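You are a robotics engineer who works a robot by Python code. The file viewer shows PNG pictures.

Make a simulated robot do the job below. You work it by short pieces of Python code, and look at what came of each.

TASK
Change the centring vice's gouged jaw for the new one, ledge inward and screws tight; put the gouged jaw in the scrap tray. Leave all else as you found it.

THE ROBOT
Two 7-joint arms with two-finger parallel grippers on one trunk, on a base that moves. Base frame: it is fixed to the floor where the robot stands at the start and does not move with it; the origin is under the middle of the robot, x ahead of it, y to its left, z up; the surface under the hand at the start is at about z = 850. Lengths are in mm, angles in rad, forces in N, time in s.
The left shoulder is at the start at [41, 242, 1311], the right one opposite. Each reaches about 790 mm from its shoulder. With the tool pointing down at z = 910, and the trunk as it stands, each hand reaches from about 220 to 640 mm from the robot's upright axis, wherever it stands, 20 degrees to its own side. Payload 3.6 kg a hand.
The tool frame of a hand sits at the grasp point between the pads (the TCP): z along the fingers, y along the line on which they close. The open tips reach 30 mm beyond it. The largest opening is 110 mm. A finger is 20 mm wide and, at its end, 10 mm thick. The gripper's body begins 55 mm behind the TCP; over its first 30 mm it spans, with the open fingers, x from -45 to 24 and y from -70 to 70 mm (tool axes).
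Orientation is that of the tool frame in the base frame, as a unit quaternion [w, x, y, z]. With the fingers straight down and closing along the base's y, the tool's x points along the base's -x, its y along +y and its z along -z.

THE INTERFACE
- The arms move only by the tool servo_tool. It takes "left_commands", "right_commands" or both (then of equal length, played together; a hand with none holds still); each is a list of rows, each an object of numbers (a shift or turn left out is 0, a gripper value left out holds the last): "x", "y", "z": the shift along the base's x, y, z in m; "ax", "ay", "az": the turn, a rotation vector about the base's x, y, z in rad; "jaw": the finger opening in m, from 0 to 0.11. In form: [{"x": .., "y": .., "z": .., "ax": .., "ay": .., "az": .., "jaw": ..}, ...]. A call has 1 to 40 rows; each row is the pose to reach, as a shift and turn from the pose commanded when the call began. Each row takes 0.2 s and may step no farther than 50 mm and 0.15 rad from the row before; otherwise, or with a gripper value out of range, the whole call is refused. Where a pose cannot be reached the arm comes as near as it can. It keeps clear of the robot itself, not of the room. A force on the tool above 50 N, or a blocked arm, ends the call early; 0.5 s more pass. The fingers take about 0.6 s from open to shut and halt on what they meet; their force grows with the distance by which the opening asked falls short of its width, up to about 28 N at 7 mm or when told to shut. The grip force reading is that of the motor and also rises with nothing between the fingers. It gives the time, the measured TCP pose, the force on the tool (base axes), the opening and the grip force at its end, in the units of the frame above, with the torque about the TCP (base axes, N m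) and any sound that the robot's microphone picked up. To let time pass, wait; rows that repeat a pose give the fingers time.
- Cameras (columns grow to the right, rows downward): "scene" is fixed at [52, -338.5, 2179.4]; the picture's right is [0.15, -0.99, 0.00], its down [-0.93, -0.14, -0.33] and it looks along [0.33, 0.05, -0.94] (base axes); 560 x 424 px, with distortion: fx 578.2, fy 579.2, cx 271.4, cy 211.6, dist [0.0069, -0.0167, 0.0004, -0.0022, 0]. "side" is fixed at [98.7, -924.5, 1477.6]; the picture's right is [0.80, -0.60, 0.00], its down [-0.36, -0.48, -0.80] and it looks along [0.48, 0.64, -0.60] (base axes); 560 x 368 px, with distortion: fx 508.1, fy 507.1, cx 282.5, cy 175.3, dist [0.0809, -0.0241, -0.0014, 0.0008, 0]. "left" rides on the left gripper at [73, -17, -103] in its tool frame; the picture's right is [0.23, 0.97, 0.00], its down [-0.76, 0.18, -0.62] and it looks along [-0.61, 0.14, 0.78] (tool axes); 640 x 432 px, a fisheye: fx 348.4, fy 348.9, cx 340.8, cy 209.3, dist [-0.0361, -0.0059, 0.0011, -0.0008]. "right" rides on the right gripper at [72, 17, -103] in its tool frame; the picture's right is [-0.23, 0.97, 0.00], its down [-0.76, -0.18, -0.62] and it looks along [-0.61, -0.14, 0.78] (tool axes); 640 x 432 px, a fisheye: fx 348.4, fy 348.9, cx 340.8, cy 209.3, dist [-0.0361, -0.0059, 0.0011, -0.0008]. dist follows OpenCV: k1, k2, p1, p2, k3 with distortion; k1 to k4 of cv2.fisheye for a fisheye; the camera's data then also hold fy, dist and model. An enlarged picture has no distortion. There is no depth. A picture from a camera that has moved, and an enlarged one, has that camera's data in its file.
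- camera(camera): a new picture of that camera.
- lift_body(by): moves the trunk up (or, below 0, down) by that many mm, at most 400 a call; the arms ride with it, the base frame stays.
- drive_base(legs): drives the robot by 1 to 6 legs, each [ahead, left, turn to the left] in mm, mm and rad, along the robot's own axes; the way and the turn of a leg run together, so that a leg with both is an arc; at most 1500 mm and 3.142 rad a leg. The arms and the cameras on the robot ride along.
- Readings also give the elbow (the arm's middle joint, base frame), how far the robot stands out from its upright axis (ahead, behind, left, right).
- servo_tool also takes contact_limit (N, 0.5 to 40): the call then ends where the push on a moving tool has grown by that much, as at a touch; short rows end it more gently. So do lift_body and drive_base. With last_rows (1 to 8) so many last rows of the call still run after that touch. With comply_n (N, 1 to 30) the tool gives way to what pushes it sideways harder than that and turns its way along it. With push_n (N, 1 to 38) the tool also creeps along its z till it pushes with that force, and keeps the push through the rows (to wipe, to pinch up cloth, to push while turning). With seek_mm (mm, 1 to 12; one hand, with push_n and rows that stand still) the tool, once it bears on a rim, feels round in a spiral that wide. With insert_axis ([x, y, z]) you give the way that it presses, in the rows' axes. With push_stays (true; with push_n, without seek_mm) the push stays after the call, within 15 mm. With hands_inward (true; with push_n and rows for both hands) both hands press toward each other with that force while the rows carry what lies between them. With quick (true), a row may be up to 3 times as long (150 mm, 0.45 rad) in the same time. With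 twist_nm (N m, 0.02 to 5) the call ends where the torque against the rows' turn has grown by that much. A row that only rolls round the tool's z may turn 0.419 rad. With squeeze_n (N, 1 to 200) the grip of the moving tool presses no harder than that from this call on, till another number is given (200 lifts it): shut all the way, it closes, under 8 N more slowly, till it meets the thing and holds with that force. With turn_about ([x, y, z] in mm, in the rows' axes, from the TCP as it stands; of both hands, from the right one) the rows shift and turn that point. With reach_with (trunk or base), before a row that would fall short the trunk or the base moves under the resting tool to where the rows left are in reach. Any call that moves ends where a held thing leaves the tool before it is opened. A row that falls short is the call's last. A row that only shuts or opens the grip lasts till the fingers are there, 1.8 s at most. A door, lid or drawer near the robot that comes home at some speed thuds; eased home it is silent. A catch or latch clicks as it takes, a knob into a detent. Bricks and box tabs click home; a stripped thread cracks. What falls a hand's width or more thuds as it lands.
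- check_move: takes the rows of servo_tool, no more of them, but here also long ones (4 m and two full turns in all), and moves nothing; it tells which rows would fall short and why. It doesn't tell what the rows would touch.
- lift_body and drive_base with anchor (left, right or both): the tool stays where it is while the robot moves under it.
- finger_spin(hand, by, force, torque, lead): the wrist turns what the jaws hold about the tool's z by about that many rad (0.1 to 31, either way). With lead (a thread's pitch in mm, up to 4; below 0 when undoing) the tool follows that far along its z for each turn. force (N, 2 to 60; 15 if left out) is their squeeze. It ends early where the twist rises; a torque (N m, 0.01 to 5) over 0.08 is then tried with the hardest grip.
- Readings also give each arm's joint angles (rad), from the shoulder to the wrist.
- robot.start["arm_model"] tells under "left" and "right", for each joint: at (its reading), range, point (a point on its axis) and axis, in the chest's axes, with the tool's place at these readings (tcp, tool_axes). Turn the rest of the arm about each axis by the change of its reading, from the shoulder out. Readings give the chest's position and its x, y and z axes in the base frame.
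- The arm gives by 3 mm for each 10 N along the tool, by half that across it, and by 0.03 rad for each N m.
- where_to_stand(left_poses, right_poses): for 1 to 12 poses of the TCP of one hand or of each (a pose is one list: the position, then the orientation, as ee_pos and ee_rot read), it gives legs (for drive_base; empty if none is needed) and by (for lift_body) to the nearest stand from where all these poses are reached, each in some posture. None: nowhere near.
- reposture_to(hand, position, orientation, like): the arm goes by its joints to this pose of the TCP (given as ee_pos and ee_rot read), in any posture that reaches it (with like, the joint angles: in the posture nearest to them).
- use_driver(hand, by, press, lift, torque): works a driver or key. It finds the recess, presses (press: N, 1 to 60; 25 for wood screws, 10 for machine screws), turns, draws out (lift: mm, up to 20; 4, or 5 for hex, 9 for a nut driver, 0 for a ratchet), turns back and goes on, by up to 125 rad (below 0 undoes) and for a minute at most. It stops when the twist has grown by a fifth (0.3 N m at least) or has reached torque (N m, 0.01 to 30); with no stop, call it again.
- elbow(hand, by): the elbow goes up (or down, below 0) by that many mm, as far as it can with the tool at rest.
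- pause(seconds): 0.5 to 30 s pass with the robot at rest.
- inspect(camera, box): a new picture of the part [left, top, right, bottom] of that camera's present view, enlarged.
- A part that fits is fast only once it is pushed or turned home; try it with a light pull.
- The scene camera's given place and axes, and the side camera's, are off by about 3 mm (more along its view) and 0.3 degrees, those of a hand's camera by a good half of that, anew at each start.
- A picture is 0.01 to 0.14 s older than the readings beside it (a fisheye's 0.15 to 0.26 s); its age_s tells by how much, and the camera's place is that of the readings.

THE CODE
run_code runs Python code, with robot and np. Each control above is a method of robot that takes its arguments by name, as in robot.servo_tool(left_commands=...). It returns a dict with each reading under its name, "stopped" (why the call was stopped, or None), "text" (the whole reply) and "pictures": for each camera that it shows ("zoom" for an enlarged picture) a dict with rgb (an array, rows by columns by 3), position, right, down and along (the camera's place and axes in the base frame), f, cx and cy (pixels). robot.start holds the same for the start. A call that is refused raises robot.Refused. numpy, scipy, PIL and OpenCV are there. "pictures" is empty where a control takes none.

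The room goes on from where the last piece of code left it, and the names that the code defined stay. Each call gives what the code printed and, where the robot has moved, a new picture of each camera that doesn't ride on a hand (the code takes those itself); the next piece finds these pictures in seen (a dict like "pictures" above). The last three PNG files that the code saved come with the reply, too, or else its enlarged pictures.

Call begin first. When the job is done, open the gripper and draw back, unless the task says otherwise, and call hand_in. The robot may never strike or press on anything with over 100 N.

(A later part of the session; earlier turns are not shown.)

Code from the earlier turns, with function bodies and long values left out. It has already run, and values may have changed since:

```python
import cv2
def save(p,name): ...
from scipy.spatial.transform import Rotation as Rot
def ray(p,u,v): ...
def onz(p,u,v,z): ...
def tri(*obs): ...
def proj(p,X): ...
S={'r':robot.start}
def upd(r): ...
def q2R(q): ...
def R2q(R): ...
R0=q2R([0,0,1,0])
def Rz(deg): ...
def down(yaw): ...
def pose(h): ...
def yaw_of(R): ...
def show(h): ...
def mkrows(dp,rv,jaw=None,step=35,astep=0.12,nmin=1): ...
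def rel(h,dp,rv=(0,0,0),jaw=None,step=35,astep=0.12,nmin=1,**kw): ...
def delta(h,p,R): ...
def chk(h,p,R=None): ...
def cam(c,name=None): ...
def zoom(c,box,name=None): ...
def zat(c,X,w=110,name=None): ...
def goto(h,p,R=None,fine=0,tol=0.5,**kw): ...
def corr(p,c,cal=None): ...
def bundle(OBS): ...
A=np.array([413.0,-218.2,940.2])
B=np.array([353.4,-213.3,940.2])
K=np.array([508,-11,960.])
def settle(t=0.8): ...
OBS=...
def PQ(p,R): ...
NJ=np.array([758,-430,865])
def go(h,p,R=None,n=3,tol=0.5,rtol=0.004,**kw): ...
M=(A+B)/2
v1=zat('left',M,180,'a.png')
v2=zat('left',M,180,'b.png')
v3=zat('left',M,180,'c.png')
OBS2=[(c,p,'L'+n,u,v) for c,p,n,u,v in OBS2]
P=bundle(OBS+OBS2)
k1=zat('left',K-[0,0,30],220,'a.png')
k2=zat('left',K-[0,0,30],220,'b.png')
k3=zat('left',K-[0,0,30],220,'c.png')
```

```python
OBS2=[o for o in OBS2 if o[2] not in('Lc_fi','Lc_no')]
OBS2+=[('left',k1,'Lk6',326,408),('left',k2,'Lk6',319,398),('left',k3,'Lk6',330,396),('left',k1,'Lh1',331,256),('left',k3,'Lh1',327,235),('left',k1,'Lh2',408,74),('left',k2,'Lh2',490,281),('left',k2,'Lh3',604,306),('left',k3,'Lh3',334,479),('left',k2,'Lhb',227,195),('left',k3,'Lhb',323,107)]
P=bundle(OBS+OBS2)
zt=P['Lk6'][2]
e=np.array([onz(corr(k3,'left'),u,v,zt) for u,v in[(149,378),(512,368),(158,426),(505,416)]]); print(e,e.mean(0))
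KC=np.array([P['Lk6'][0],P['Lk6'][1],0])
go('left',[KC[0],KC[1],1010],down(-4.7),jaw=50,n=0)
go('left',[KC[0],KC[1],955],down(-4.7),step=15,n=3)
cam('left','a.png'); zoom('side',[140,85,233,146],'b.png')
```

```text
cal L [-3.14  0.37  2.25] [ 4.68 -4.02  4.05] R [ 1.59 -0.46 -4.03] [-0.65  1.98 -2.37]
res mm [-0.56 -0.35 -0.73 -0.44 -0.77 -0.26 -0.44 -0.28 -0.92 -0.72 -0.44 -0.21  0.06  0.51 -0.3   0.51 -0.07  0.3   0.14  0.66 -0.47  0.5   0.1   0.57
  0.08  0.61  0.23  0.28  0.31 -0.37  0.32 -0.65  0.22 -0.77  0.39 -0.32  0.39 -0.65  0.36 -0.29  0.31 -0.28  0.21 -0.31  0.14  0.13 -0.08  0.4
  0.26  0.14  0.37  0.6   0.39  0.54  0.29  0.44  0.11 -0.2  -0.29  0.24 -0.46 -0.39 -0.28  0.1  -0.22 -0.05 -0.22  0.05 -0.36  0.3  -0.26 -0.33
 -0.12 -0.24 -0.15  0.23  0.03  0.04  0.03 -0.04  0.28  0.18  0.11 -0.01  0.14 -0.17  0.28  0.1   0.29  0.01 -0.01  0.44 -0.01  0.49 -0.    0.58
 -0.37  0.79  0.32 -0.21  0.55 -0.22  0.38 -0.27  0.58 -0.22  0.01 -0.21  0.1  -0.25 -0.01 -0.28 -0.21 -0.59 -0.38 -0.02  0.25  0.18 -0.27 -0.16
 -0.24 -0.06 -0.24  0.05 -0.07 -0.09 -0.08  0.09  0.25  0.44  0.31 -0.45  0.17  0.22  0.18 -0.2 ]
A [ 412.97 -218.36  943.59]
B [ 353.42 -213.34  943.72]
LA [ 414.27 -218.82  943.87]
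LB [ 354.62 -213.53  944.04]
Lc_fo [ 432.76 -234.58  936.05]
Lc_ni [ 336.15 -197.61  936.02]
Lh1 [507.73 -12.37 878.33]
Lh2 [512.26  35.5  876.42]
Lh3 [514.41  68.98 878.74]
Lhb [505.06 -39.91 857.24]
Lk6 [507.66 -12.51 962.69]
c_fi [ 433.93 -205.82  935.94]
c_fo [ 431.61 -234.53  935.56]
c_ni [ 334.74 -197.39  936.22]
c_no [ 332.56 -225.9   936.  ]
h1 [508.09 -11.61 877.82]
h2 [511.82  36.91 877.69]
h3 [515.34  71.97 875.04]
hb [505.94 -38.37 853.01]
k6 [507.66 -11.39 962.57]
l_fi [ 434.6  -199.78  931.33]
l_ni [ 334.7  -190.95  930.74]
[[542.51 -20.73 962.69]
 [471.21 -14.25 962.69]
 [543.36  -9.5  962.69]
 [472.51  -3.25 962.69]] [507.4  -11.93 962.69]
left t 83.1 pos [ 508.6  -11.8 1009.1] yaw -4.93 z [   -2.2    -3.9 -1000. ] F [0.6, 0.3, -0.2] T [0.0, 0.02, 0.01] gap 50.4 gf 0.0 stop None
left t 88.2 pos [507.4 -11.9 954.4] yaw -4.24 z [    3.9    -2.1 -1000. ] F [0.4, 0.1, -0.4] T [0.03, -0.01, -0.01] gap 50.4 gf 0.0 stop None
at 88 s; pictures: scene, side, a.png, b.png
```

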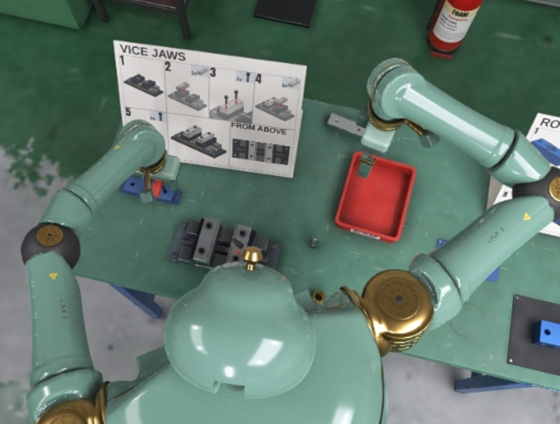

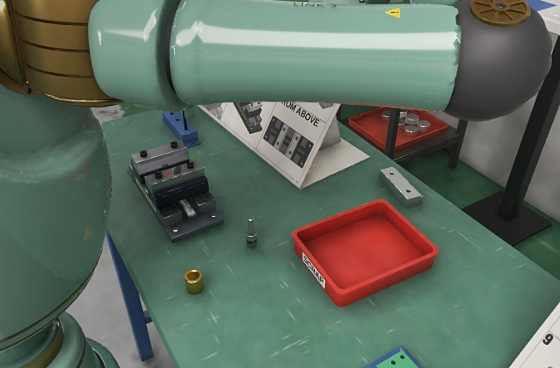

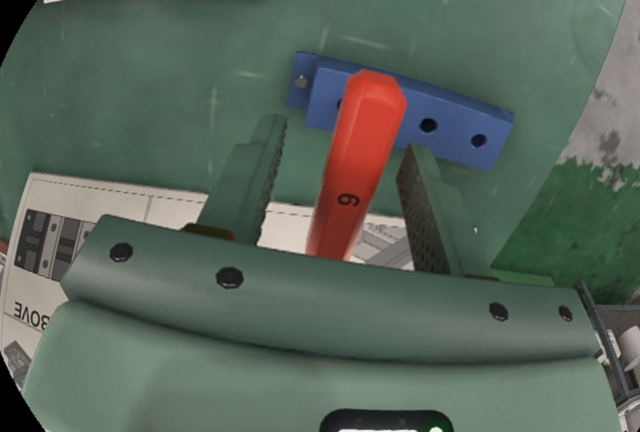

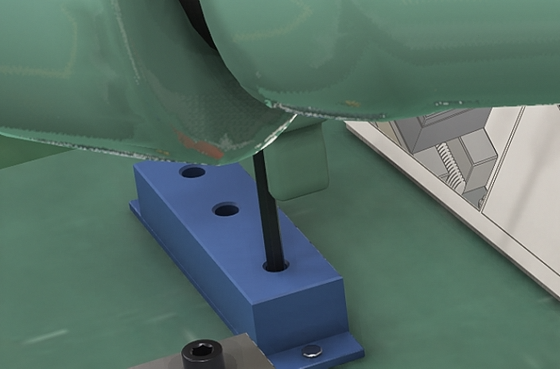

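```python
r=upd(robot.servo_tool(left_commands=[{'jaw':0.0}],squeeze_n=6)); show('left')
r=upd(robot.servo_tool(left_commands=[{'jaw':0.0}]*3,squeeze_n=200)); show('left')
settle(0.5); show('left')
KEYHOME=pose('left')
kg0=zoom('left',[250,50,470,270],'a.png')
r=rel('left',[0,0,45],step=8,contact_limit=12); show('left')
if not r['stopped']:
    r=rel('left',[0,0,70],step=25); settle(0.5); show('left')
kg1=zoom('left',[250,50,470,270],'b.png')
```

```text
left t 91.1 pos [507.4 -12.  954.2] yaw -4.24 z [    4.     -0.1 -1000. ] F [0.2, 0.4, 0.3] T [0.02, -0.03, 0.02] gap 17.9 gf 8.4 stop None
left t 91.8 pos [507.5 -12.4 954.6] yaw -4.36 z [    4.1     1.8 -1000. ] F [1.0, 1.6, -0.5] T [0.02, -0.04, 0.0] gap 17.0 gf 27.0 stop None
left t 92.3 pos [507.5 -12.4 954.7] yaw -4.36 z [    4.1     1.8 -1000. ] F [0.6, 0.8, 0.0] T [0.12, -0.06, 0.01] gap 17.0 gf 28.2 stop None
left t 94.5 pos [ 508.4  -13.5 1000.2] yaw -4.36 z [    4.     -0.2 -1000. ] F [0.5, 0.2, -1.2] T [-0.01, -0.03, -0.03] gap 17.0 gf 28.0 stop None
left t 96.2 pos [ 507.7  -13.2 1069.9] yaw -4.36 z [    4.     -0.2 -1000. ] F [0.0, -0.2, -0.8] T [-0.01, 0.0, 0.02] gap 17.0 gf 27.9 stop None
at 96 s; pictures: scene, side, a.png, b.png
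```

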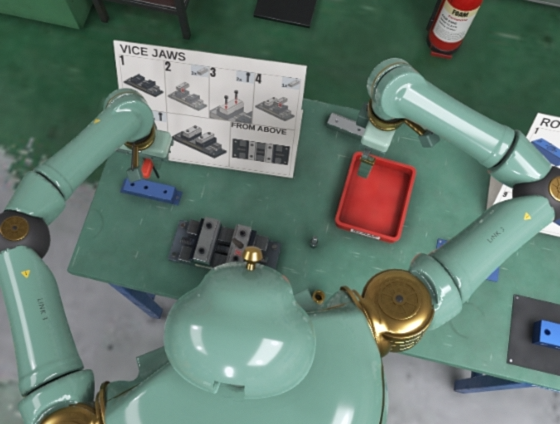

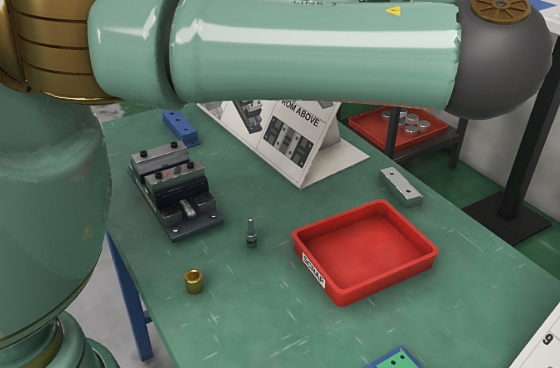

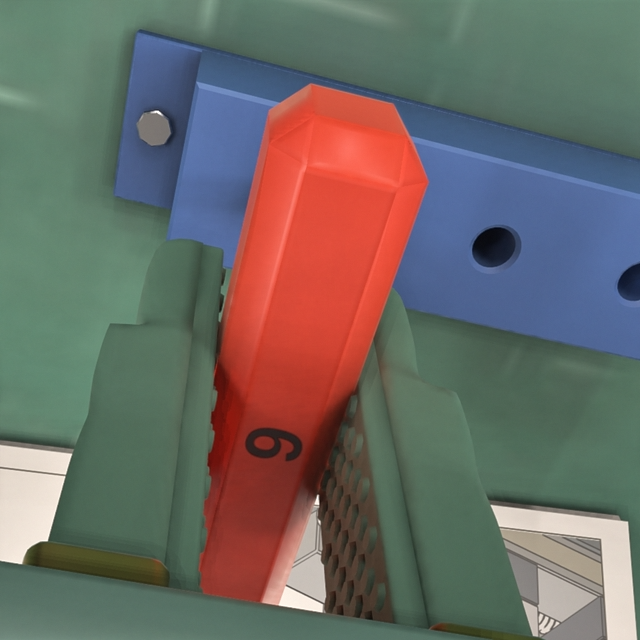

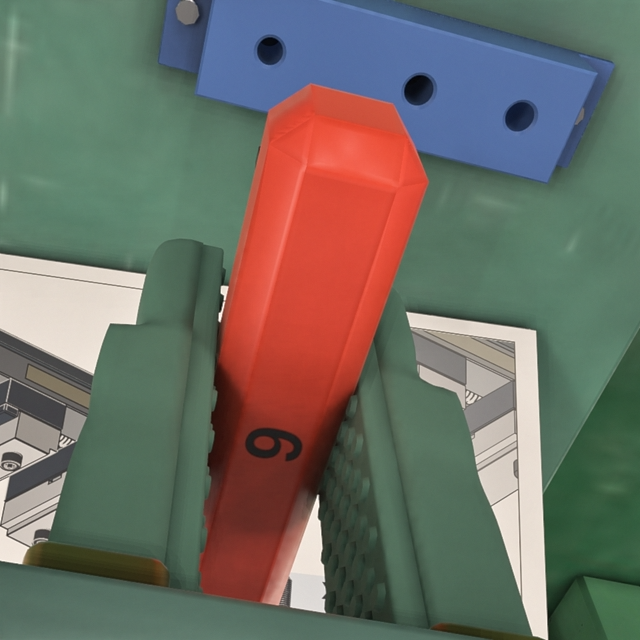

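```python
LA=P['LA'].copy();LB=P['LB'].copy()
go('left',[LA[0],LA[1],1085],down(0),n=0)
go('left',[LA[0],LA[1],1065],down(0),n=2)
def obs_pose(target,yaw,tilt,back=110,up=45,side=0):
    R=Rz(yaw)*Rot.from_euler('y',-tilt,degrees=True)*R0
    p=np.array(target)+Rz(yaw).apply([-back,side,up])
    return p,R
p,R=obs_pose(LA,90,30); print(p,R.apply([0,0,1]))
chk('right',p+[0,-30,60],R)
go('right',p+[0,-40,80],R,n=0)
go('right',p,R,n=0)
o1=cam('right','a.png'); t1=zat('right',LA+[0,0,12],110,'b.png')
```

```text
left t 98.6 pos [ 416.1 -218.1 1085.8] yaw 0.11 z [    0.    -2. -1000.] F [0.6, 0.3, -0.3] T [0.05, -0.01, -0.01] gap 17.0 gf 27.9 stop None
left t 102.1 pos [ 413.9 -218.3 1065.7] yaw 0.11 z [   -2.    -2. -1000.] F [0.6, -0.4, 0.0] T [0.0, 0.0, -0.02] gap 17.0 gf 27.9 stop None
[ 414.27 -328.82  988.87] [ 0.    0.5  -0.87]
right hand would fall short: row 4, 5 (row 4: joint 4 at its end (1 is at the shoulder); short by 12.0 mm and 0.035 rad; the last pose is in reach with the trunk moved by 50.0 mm; with reach_with the robot looks for a place from which the rows are in reach)
['right hand out of reach, approached as far as the arm can: row 5 (row 5: joint 4 at its end (1 is at the shoulder); short by 28.0 mm and 0.07 rad)']
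right t 103.9 pos [ 459.1 -397.  1106.9] yaw 85.46 z [  12.2  357.4 -933.9] F [0.4, -0.3, -0.4] T [0.0, -0.01, -0.01] gap 110.1 gf 0.1 stop None
right t 105.9 pos [ 412.8 -327.4  988.3] yaw 89.87 z [   3.5  500.  -866. ] F [-1.5, 0.4, 0.4] T [-0.01, -0.02, 0.0] gap 110.1 gf 0.1 stop None
at 106 s; pictures: scene, side, a.png, b.png
```

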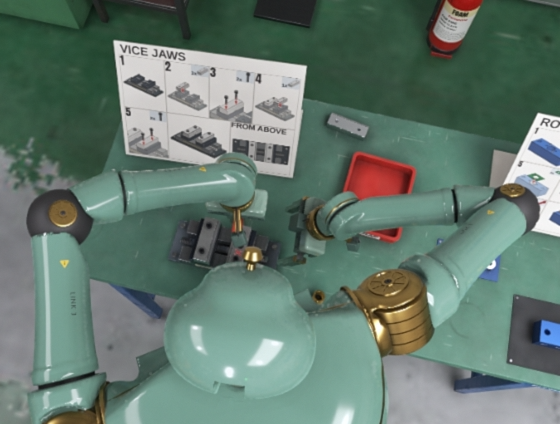

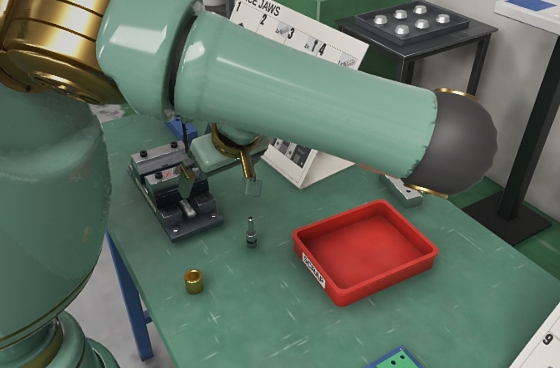

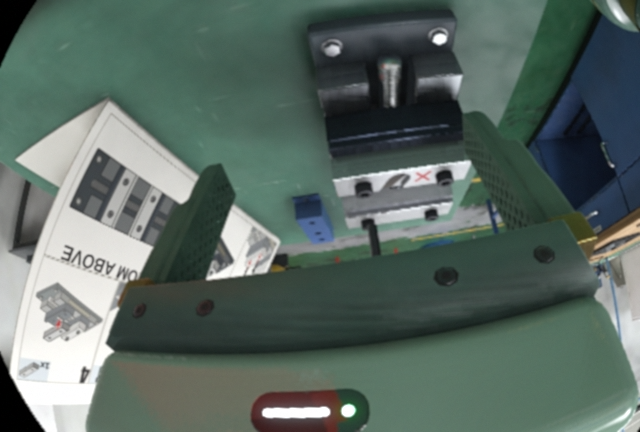

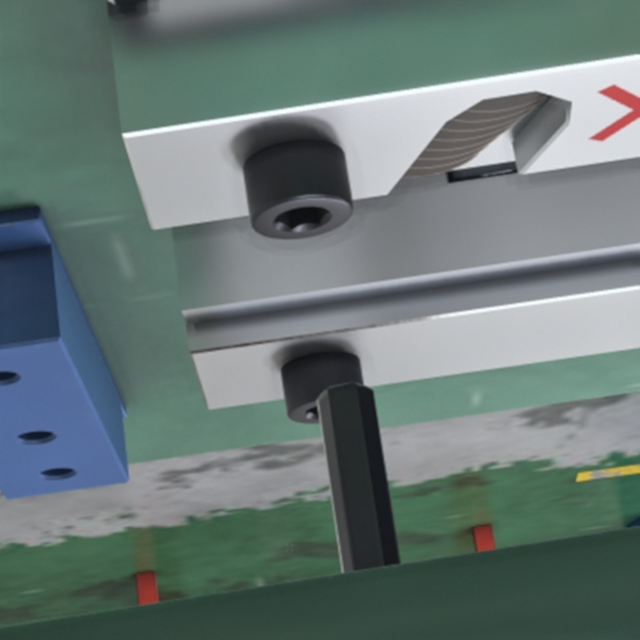

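```python
print(S['r']['right_elbow'],S['r']['right_joint angles'],S['r']['left_joint angles'])
def ony(p,u,v,y):
    o,d=ray(p,u,v); return o+d*(y-o[1])/d[1]
q=corr(t1,'right')
print('screw',onz(q,302,217,LA[2]),ony(q,302,217,LA[1]),'tip',ony(q,345,393,LA[1]),'shaft',ony(q,370,566,LA[1]))
L1=pose('left')
go('left',[LA[0],LA[1],1065],down(80),n=2); t2=zat('right',LA+[0,0,12],110,'a.png'); L2=pose('left')
go('left',[LA[0],LA[1],1065],down(0),n=0)
go('left',[LA[0],LA[1],1065],down(-80),n=2); t3=zat('right',LA+[0,0,12],110,'b.png'); L3=pose('left')
```

```text
[438.2, -700.1, 1231.2] [0.799, 1.251, -1.403, 2.423, 1.073, -0.995, 0.501] [1.799, -0.138, -1.941, 1.578, 2.154, -1.395, 1.517]
screw [ 413.86 -220.45  943.87] [ 413.98 -218.82  943.14] tip [ 412.03 -218.82  966.98] shaft [ 412.23 -218.82  988.43]
left t 111.1 pos [ 414.1 -218.6 1065.1] yaw 80.18 z [    0.     0. -1000.] F [0.3, -0.4, -1.4] T [-0.01, 0.0, -0.03] gap 17.0 gf 27.6 stop None
left t 114.5 pos [ 415.4 -218.  1065.1] yaw -0.46 z [    2.    -2. -1000.] F [0.6, 0.8, -0.6] T [-0.01, 0.0, 0.0] gap 17.0 gf 28.6 stop None
left t 120.3 pos [ 413.3 -218.8 1065. ] yaw -79.93 z [   -2.8    -0.2 -1000. ] F [0.1, -0.1, -0.8] T [-0.02, -0.01, 0.0] gap 17.0 gf 28.4 stop None
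at 120 s; pictures: scene, side, a.png, b.png
```

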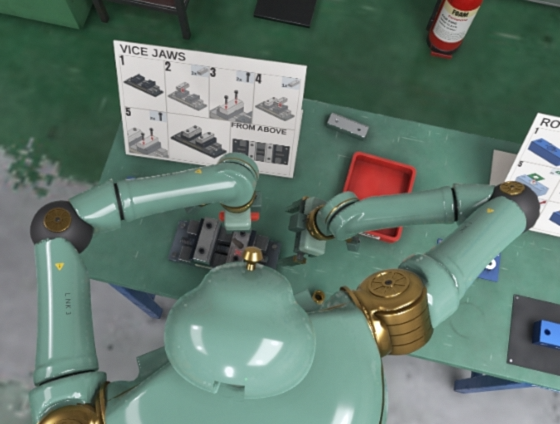

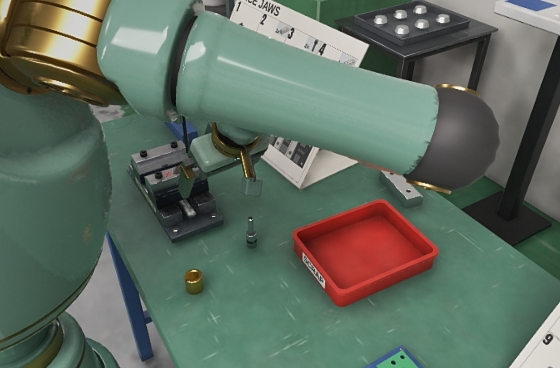

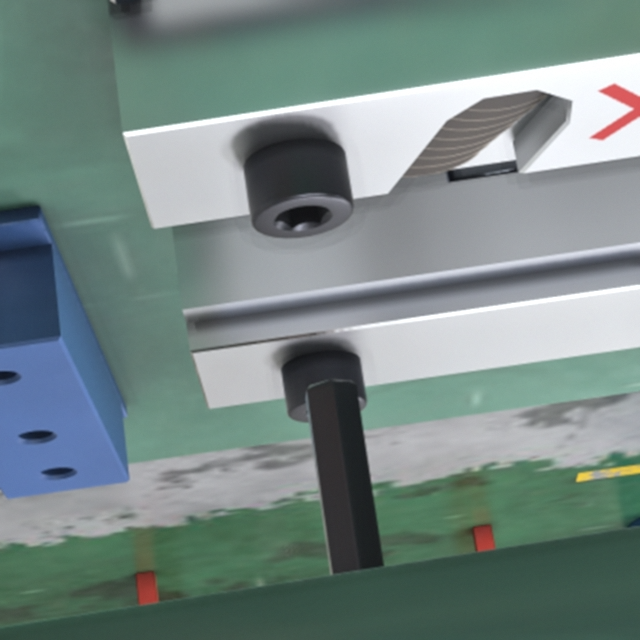

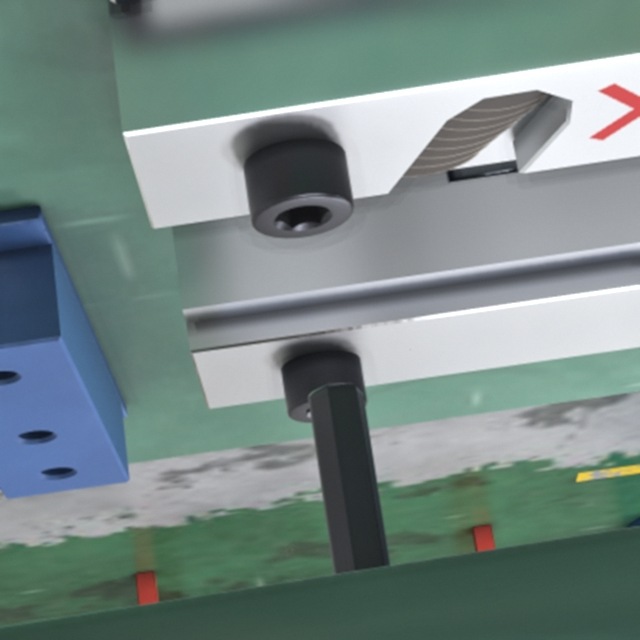

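```python
rowsA=[];b=[]
for t,L,uv,uv2 in[(t1,L1,(345,393),(370,566)),(t2,L2,(331,388),(356,570)),(t3,L3,(335,391),(361,569))]:
    q=corr(t,'right'); X=ony(q,*uv,LA[1]); X2=ony(q,*uv2,LA[1])
    ax=L[0]+L[1].apply([0,0,99]); print(X,X2,'axis pt',ax)
    Rm=L[1].as_matrix(); rowsA.append([Rm[0,0],Rm[0,1],1]); b.append(X[0]-ax[0])
print(np.linalg.solve(rowsA,b))
go('left',[LA[0],LA[1],1065],down(0),n=0)
print(S['r']['text'])
```

```text
[ 412.03 -218.82  966.98] [ 412.23 -218.82  988.43] axis pt [ 413.7 -218.6  966.7]
[ 413.74 -218.82  966.11] [ 414.04 -218.82  988.71] axis pt [ 414.1 -218.6  966.1]
[ 413.31 -218.82  966.58] [ 413.44 -218.82  988.69] axis pt [ 413.02 -218.82  966.  ]
[1.98 0.34 0.31]
left t 123.6 pos [ 415.4 -220.5 1065.5] yaw -0.00 z [    4.     6. -1000.] F [0.0, -0.3, -0.1] T [-0.03, 0.01, 0.01] gap 17.0 gf 27.9 stop None
time: 123.6
left_ee_pos: [415.4, -220.5, 1065.5]
left_ee_rot: [0.002, 0.0, 1.0, 0.003]
left_contact_force: [0.0, -0.3, -0.1]
left_mean force: [0.01, 0.56, -0.69]
left_torque: [-0.03, 0.01, 0.01]
left_finger_gap: 17.0
left_gripper_force: 27.9
left_joint angles: [1.819, -0.148, -1.95, 1.576, 2.162, -1.388, 1.515]
left_elbow: [273.7, 8.6, 1363.1]
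right_ee_pos: [412.9, -327.4, 988.4]
right_ee_rot: [0.184, -0.682, 0.684, 0.182]
right_contact_force: [0.1, -0.1, -0.1]
right_mean force: [0.32, -0.01, -0.11]
right_torque: [0.03, -0.02, 0.01]
right_finger_gap: 110.1
right_gripper_force: 0.0
right_joint angles: [0.857, 1.257, -1.459, 2.429, 1.068, -0.984, 0.515]
right_elbow: [440.7, -701.8, 1233.3]
trunk travel left (down, up): [-430.0, 333.0]
robot x, y, heading: [57.8, -308.5, 0.525]
stands out: [418.0, 310.0, 302.0, 592.0]
chest position: [78.1, -298.8, 1316.2]
chest axes: [[0.8627, 0.5025, -0.0568], [-0.5033, 0.8641, 0.0002], [0.0492, 0.0284, 0.9984]]
at 124 s; pictures: scene, side
```

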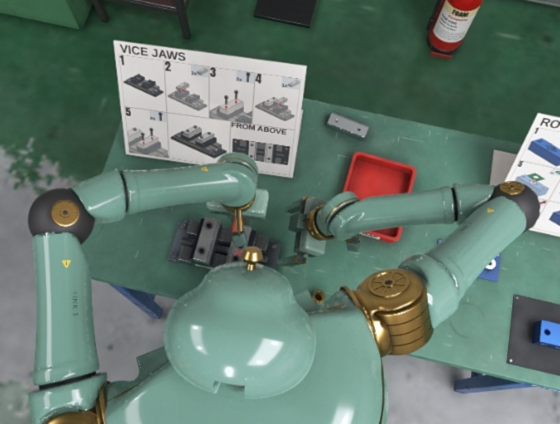

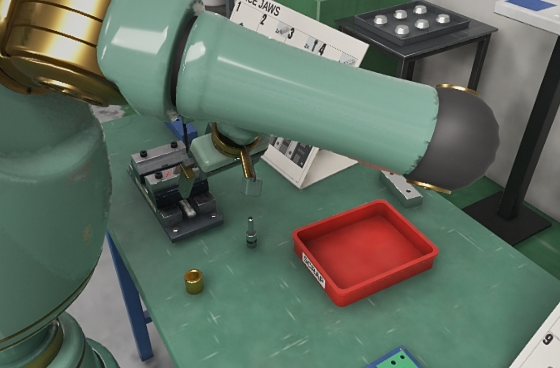

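```python
TIP=np.array([2.0,0.3,98.3])
def tip(): 
    p,R=pose('left'); return p+R.apply(TIP)
def gotip(X,yaw=0,**kw):
    R=down(yaw); r=go('left',np.array(X)-R.apply(TIP),R,**kw); print('tip',tip()); return r
gotip(LA+[0,0,6],0,step=10,n=3,tol=0.4)
t=zat('right',LA+[0,0,5],110,'a.png')
print(proj(corr(t,'right'),tip()),proj(corr(t,'right'),LA))
```

```text
left t 128.4 pos [ 413.6 -217.8 1047.5] yaw 0.00 z [    2.    -4. -1000.] F [-0.7, 0.8, -1.2] T [0.01, 0.03, -0.01] gap 17.0 gf 28.2 stop None
tip [ 411.8  -217.89  949.2 ]
[333.82 316.24] [307.45 278.22]
at 128 s; pictures: scene, side, a.png
```

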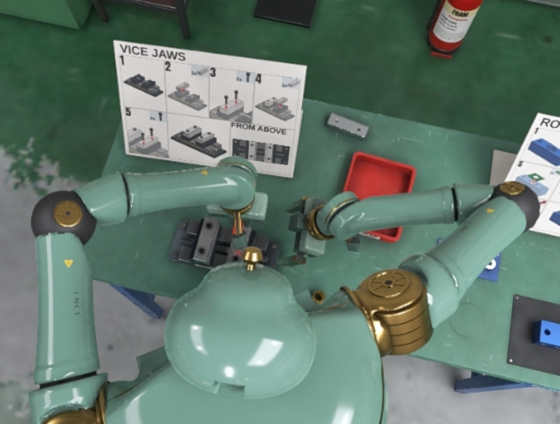

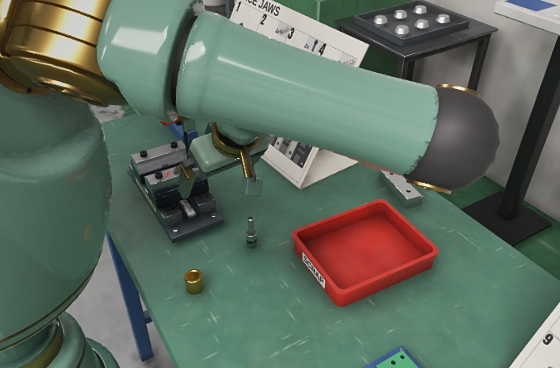

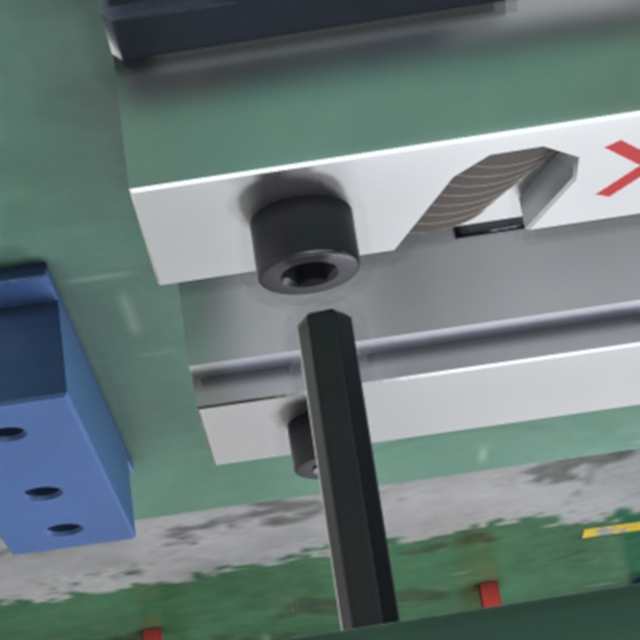

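```python
def tipmeas(t,X0):
    # shaft centre on the plane y=X0[1], 12 mm above the tip, by the dark band's edges
    q=corr(t,'right'); im=np.asarray(t['rgb']).astype(float).mean(2)
    u,v=proj(q,X0+[0,0,15]); v=int(v); u=int(u)
    row=im[v-2:v+3,u-60:u+60].mean(0); g=np.gradient(cv2.GaussianBlur(row[None],(5,1),0)[0])
    l=np.argmin(g[:60]); rr=60+np.argmax(g[60:])
    return ony(q,u-60+(l+rr)/2,v,X0[1]),rr-l
print(tip(),tipmeas(t,tip()))
for d in [0,1.0,0,1.0,-1.0,0]:
    rel('left',[d,0,0],nmin=2); a=tip(); settle(0.5)
    t=zat('right',LA+[0,0,5],110)
    print(d,a,tip(),pose('left')[0],tipmeas(t,tip()))
```

```text
[ 411.8  -217.89  949.2 ] (array([ 413.  , -217.89,  963.89]), np.int64(54))
0 [ 412.41 -218.01  949.81] [ 412.41 -218.01  949.81] [ 414.8 -218.9 1048.1] (array([ 414.61, -218.01,  964.42]), np.int64(81))
1.0 [ 412.91 -217.91  950.21] [ 412.91 -218.01  950.21] [ 415.3 -218.9 1048.5] (array([ 414.6 , -218.01,  964.81]), np.int64(80))
0 [ 412.91 -218.01  950.21] [ 412.91 -218.01  950.21] [ 415.3 -218.9 1048.5] (array([ 414.6 , -218.01,  964.81]), np.int64(80))
1.0 [ 415.41 -216.21  950.11] [ 415.31 -216.31  950.11] [ 417.7 -217.2 1048.4] (array([ 414.8 , -216.31,  965.13]), np.int64(81))
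-1.0 [ 413.91 -217.11  951.31] [ 414.01 -217.01  951.41] [ 416.4 -217.9 1049.7] (array([ 414.63, -217.01,  966.3 ]), np.int64(81))
0 [ 414.01 -217.01  951.41] [ 414.01 -217.11  951.41] [ 416.4 -218.  1049.7] (array([ 414.67, -217.11,  966.19]), np.int64(80))
at 135 s; pictures: scene, side, 237_zoom.png, 241_zoom.png, 245_zoom.png
```

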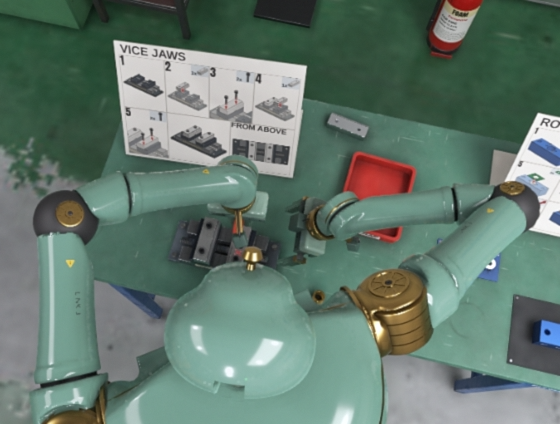

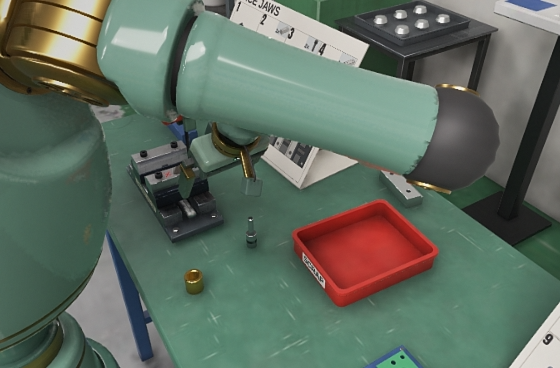

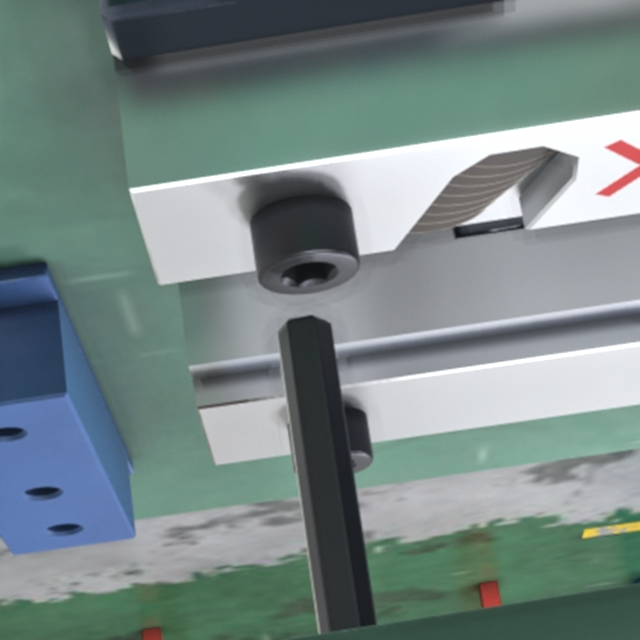

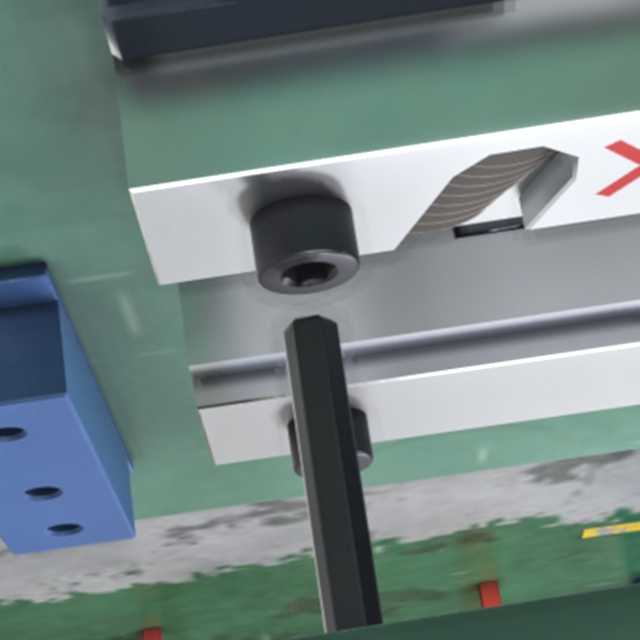

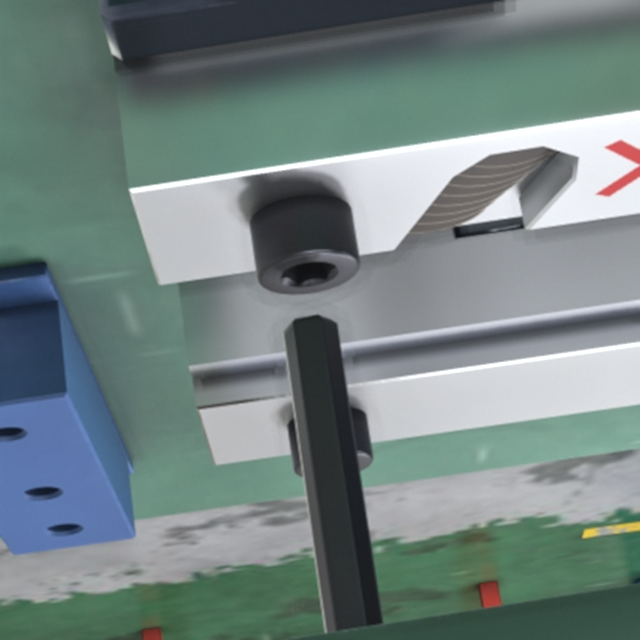

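```python
EST={}
def raw(h):
    r=S['r']; return np.array(r[h+'_ee_pos'],float),q2R(r[h+'_ee_rot'])
def reset(h): EST[h]=[*raw(h),1]
reset('left');reset('right')
def pose(h): return EST[h][0].copy(),EST[h][1]
def blend(h):
    p,R,n=EST[h]; pr,Rr=raw(h); dv=(Rr*R.inv()).as_rotvec()
    if np.linalg.norm(pr-p)>5 or np.linalg.norm(dv)>0.03: reset(h); return
    g=1/(n+1); EST[h]=[p+g*(pr-p),Rot.from_rotvec(g*dv)*R,min(n+1,8)]
def rel(h,dp,rv=(0,0,0),jaw=None,step=35,astep=0.12,nmin=1,wait=0.5,**kw):
    r=upd(robot.servo_tool(**{h+'_commands':mkrows(dp,rv,jaw,step,astep,nmin)},**kw))
    S['last']=r
    if r['stopped'] or 'short' in r['text'] or 'push_n' in kw or 'comply_n' in kw:
        print('!!',r['stopped'],[l for l in r['text'].split('\n') if 'short' in l]); reset(h); return r
    if wait: settle(wait)
    p,R,n=EST[h]
    if np.linalg.norm(dp)>60 or np.linalg.norm(rv)>0.3: n=min(n,2)
    EST[h]=[p+np.array(dp,float),Rot.from_rotvec(np.array(rv,float))*R,n]; blend(h)
    return r
def show(h):
    r=S['r'];p,R=pose(h)
    print(h,'t',r['time'],'est',p,'raw',raw(h)[0],'yaw %.2f'%yaw_of(R),'z',np.round(R.as_matrix()[:2,2]*1000,1),'F',r.get(h+'_mean force',r[h+'_contact_force']),'T',r[h+'_torque'],'gap',r[h+'_finger_gap'],'gf',r[h+'_gripper_force'])
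def go(h,p,R=None,n=0,**kw):
    kw.pop('tol',None)
    dp,rv=delta(h,p,R); r=rel(h,dp,rv,**kw)
    for i in range(n):
        if r['stopped'] or 'short' in r['text']: break
        dp,rv=delta(h,p,R); r=rel(h,dp,rv,nmin=1)
    show(h); return r
def brief(r):
    for l in r['text'].split('\n'):
        if not any(l.startswith(k) for k in('left_','right_','chest','trunk','robot x','stands','time')): print('  >',l)
rel('left',[-0.3,-1.0,0]); show('left')
r=upd(robot.use_driver(hand='left',by=-4,press=10,lift=5)); reset('left'); print(r['text']); 
t=zat('right',LA+[0,0,5],110,'a.png'); kg2=zoom('left',[250,50,470,270],'b.png')
```

```text
left t 136.1 est [ 415.75 -218.6  1049.25] raw [ 415.4 -218.2 1048.8] yaw 0.00 z [-4.  6.] F [-0.23, -0.07, -0.71] T [0.0, -0.03, 0.01] gap 17.0 gf 27.6
time: 191.1
left_ee_pos: [415.6, -216.4, 1045.2]
left_ee_rot: [0.005, -0.489, 0.872, 0.006]
left_contact_force: [0.0, 0.6, -0.8]
left_torque: [0.02, -0.01, 0.01]
left_finger_gap: 17.0
left_gripper_force: 27.9
left_joint angles: [1.904, -0.223, -2.108, 1.562, 2.211, -1.185, 2.436]
left_elbow: [272.5, -13.1, 1382.9]
right_ee_pos: [412.9, -327.4, 988.5]
right_ee_rot: [0.184, -0.682, 0.684, 0.182]
right_contact_force: [0.2, -0.3, 0.1]
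right_torque: [-0.02, -0.01, 0.01]
right_finger_gap: 110.1
right_gripper_force: 0.0
right_joint angles: [0.857, 1.257, -1.459, 2.429, 1.068, -0.984, 0.515]
right_elbow: [440.7, -701.8, 1233.3]
trunk travel left (down, up): [-430.0, 333.0]
robot x, y, heading: [57.8, -308.5, 0.525]
stands out: [415.0, 310.0, 305.0, 592.0]
chest position: [78.1, -298.8, 1316.2]
chest axes: [[0.8627, 0.5025, -0.0568], [-0.5033, 0.8641, 0.0002], [0.0492, 0.0284, 0.9984]]
turned: -3.979
at 191 s; pictures: scene, side, a.png, b.png
```

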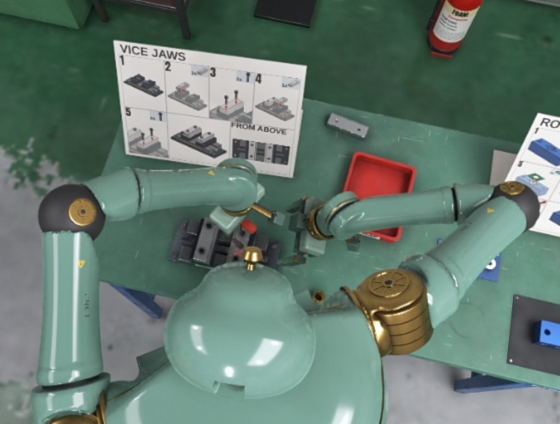

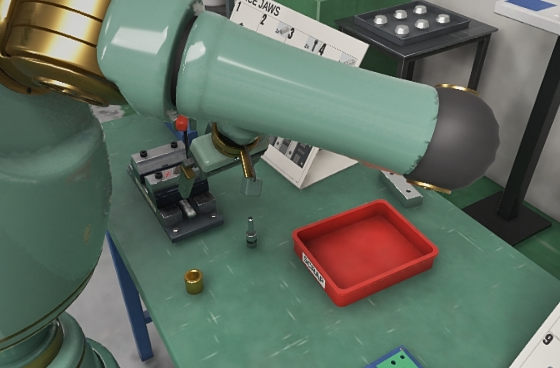

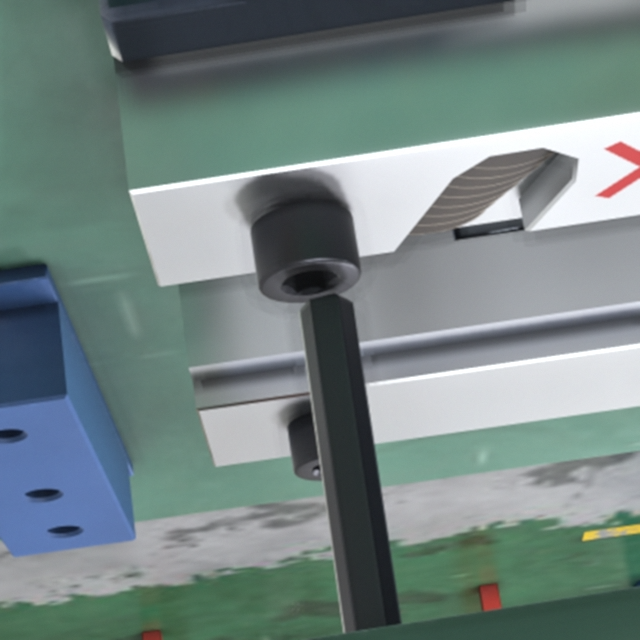

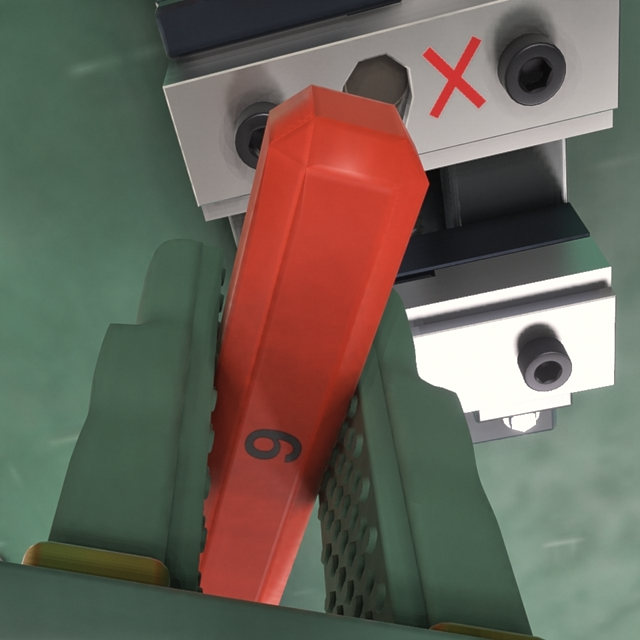

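```python
import time; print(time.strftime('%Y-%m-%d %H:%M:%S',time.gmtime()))
def drive(X,by,yaw=0,up=5,**kw):
    cur=tip()
    if cur[2]<X[2]+up-1: rel('left',[0,0,X[2]+up-cur[2]],wait=0)
    gotip(np.array(X)+[0,0,up],yaw,n=1,step=15)
    kw.setdefault('press',10);kw.setdefault('lift',5)
    t0=S['r']['time']
    r=upd(robot.use_driver(hand='left',by=by,**kw)); reset('left'); brief(r); show('left'); print('dt',r['time']-t0,'tip',tip(),'stopped',r['stopped']); return r
r=drive(LA+[0,0,1],-70,yaw=0)
t=zat('right',LA+[0,0,5],110,'a.png')
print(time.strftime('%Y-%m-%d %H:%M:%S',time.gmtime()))
```

```text
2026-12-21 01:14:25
left t 195.1 est [ 415.8  -219.32 1048.1 ] raw [ 414.4 -219.9 1047.9] yaw 0.00 z [1.5 0. ] F [-0.4, -0.03, -0.75] T [0.0, 0.02, -0.04] gap 17.0 gf 27.8
tip [ 413.95 -219.02  949.8 ]
  > turned: -9.826
left t 253.7 est [ 414.1 -217.6 1051.3] raw [ 414.1 -217.6 1051.3] yaw 76.91 z [-10.8  29.7] F [-0.4, 0.4, -0.8] T [0.0, 0.01, 0.01] gap 17.0 gf 27.3
dt 58.599999999999994 tip [ 412.29 -216.56  953.  ] stopped None
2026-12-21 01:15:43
at 254 s; pictures: scene, side, a.png
```

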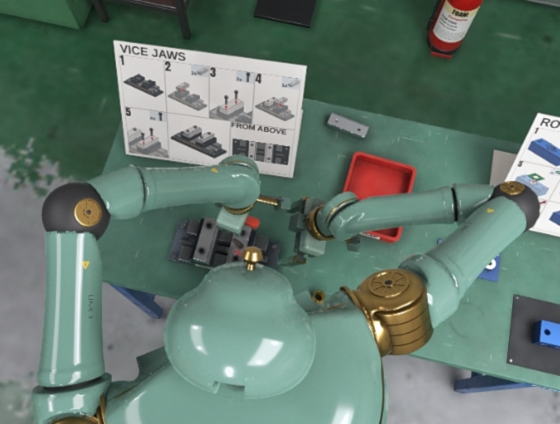

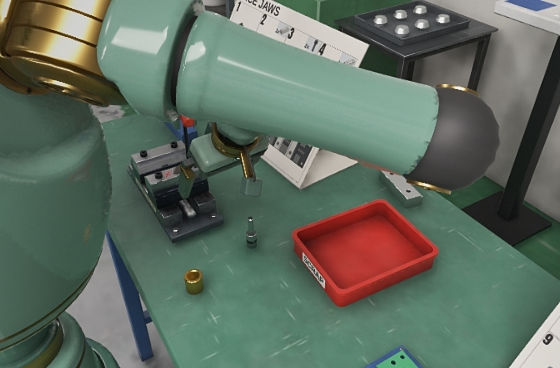

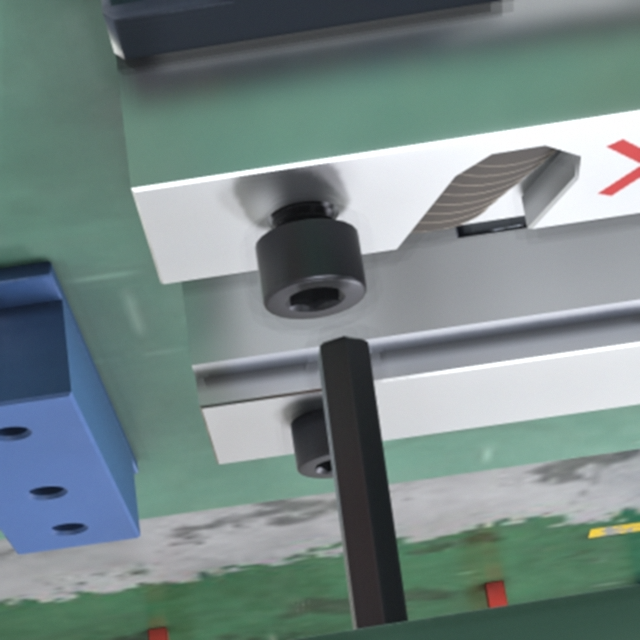

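```python
rel('left',[0,0,15],wait=0)
gotip(LA+[0,0,22],0)
gotip(LB+[0,0,22],0)
gotip(LB+[0,0,6],0,n=1,step=10)
t=zat('right',LB+[0,0,5],110,'a.png')
print(proj(corr(t,'right'),tip()),proj(corr(t,'right'),LB))
```

```text
left t 257.8 est [ 415.91 -218.91 1064.21] raw [ 415.2 -218.5 1064.3] yaw -0.04 z [ 0.7 -0.7] F [0.23, 0.26, -0.37] T [0.0, 0.01, -0.07] gap 17.0 gf 27.9
tip [ 413.98 -218.68  965.91]
left t 259.2 est [ 356.41 -213.97 1063.88] raw [ 355.8 -214.4 1062.5] yaw -0.03 z [ 0.5 -0. ] F [-0.46, -0.35, -0.49] T [0.0, -0.01, -0.02] gap 17.0 gf 28.1
tip [ 354.46 -213.67  965.58]
left t 261.3 est [ 356.73 -213.89 1048.58] raw [ 357.3 -214.2 1049.8] yaw -0.02 z [ 0.3 -0. ] F [-0.07, -0.35, -0.44] T [0.01, -0.02, 0.04] gap 17.0 gf 28.4
tip [ 354.76 -213.59  950.28]
[289.75 328.59] [280.47 287.85]
at 261 s; pictures: scene, side, a.png
```

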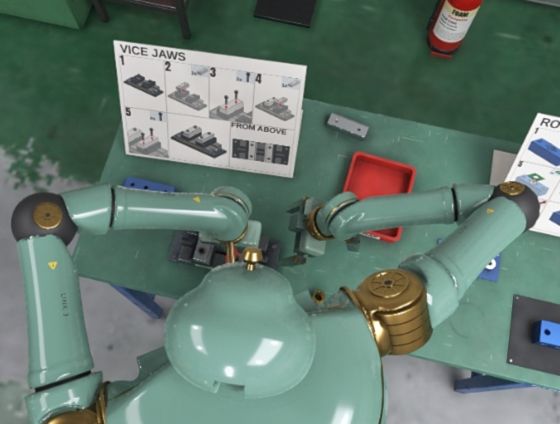

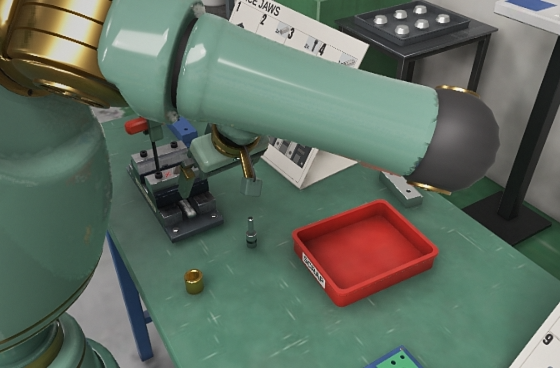

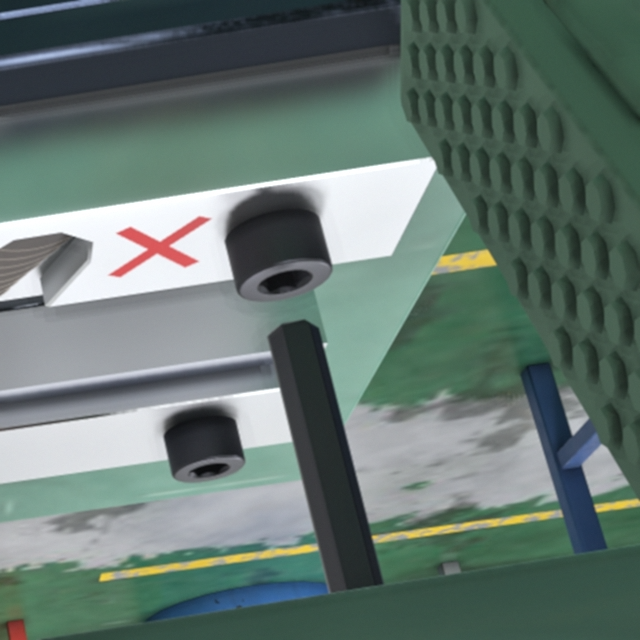

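```python
r=upd(robot.use_driver(hand='left',by=-20,press=10,lift=5)); reset('left'); brief(r); show('left'); print(tip())
t=zat('right',LB+[0,0,5],110,'a.png'); kg2=zoom('left',[250,50,470,270],'b.png')
```

```text
> turned: -10.35
left t 324.2 est [ 352.9 -213.6 1044.2] raw [ 352.9 -213.6 1044.2] yaw 71.77 z [ 3.6 22.3] F [0.0, -0.5, 0.2] T [-0.01, 0.0, -0.02] gap 17.0 gf 28.4
[ 352.34 -213.21  945.88]
at 324 s; pictures: scene, side, a.png, b.png
```

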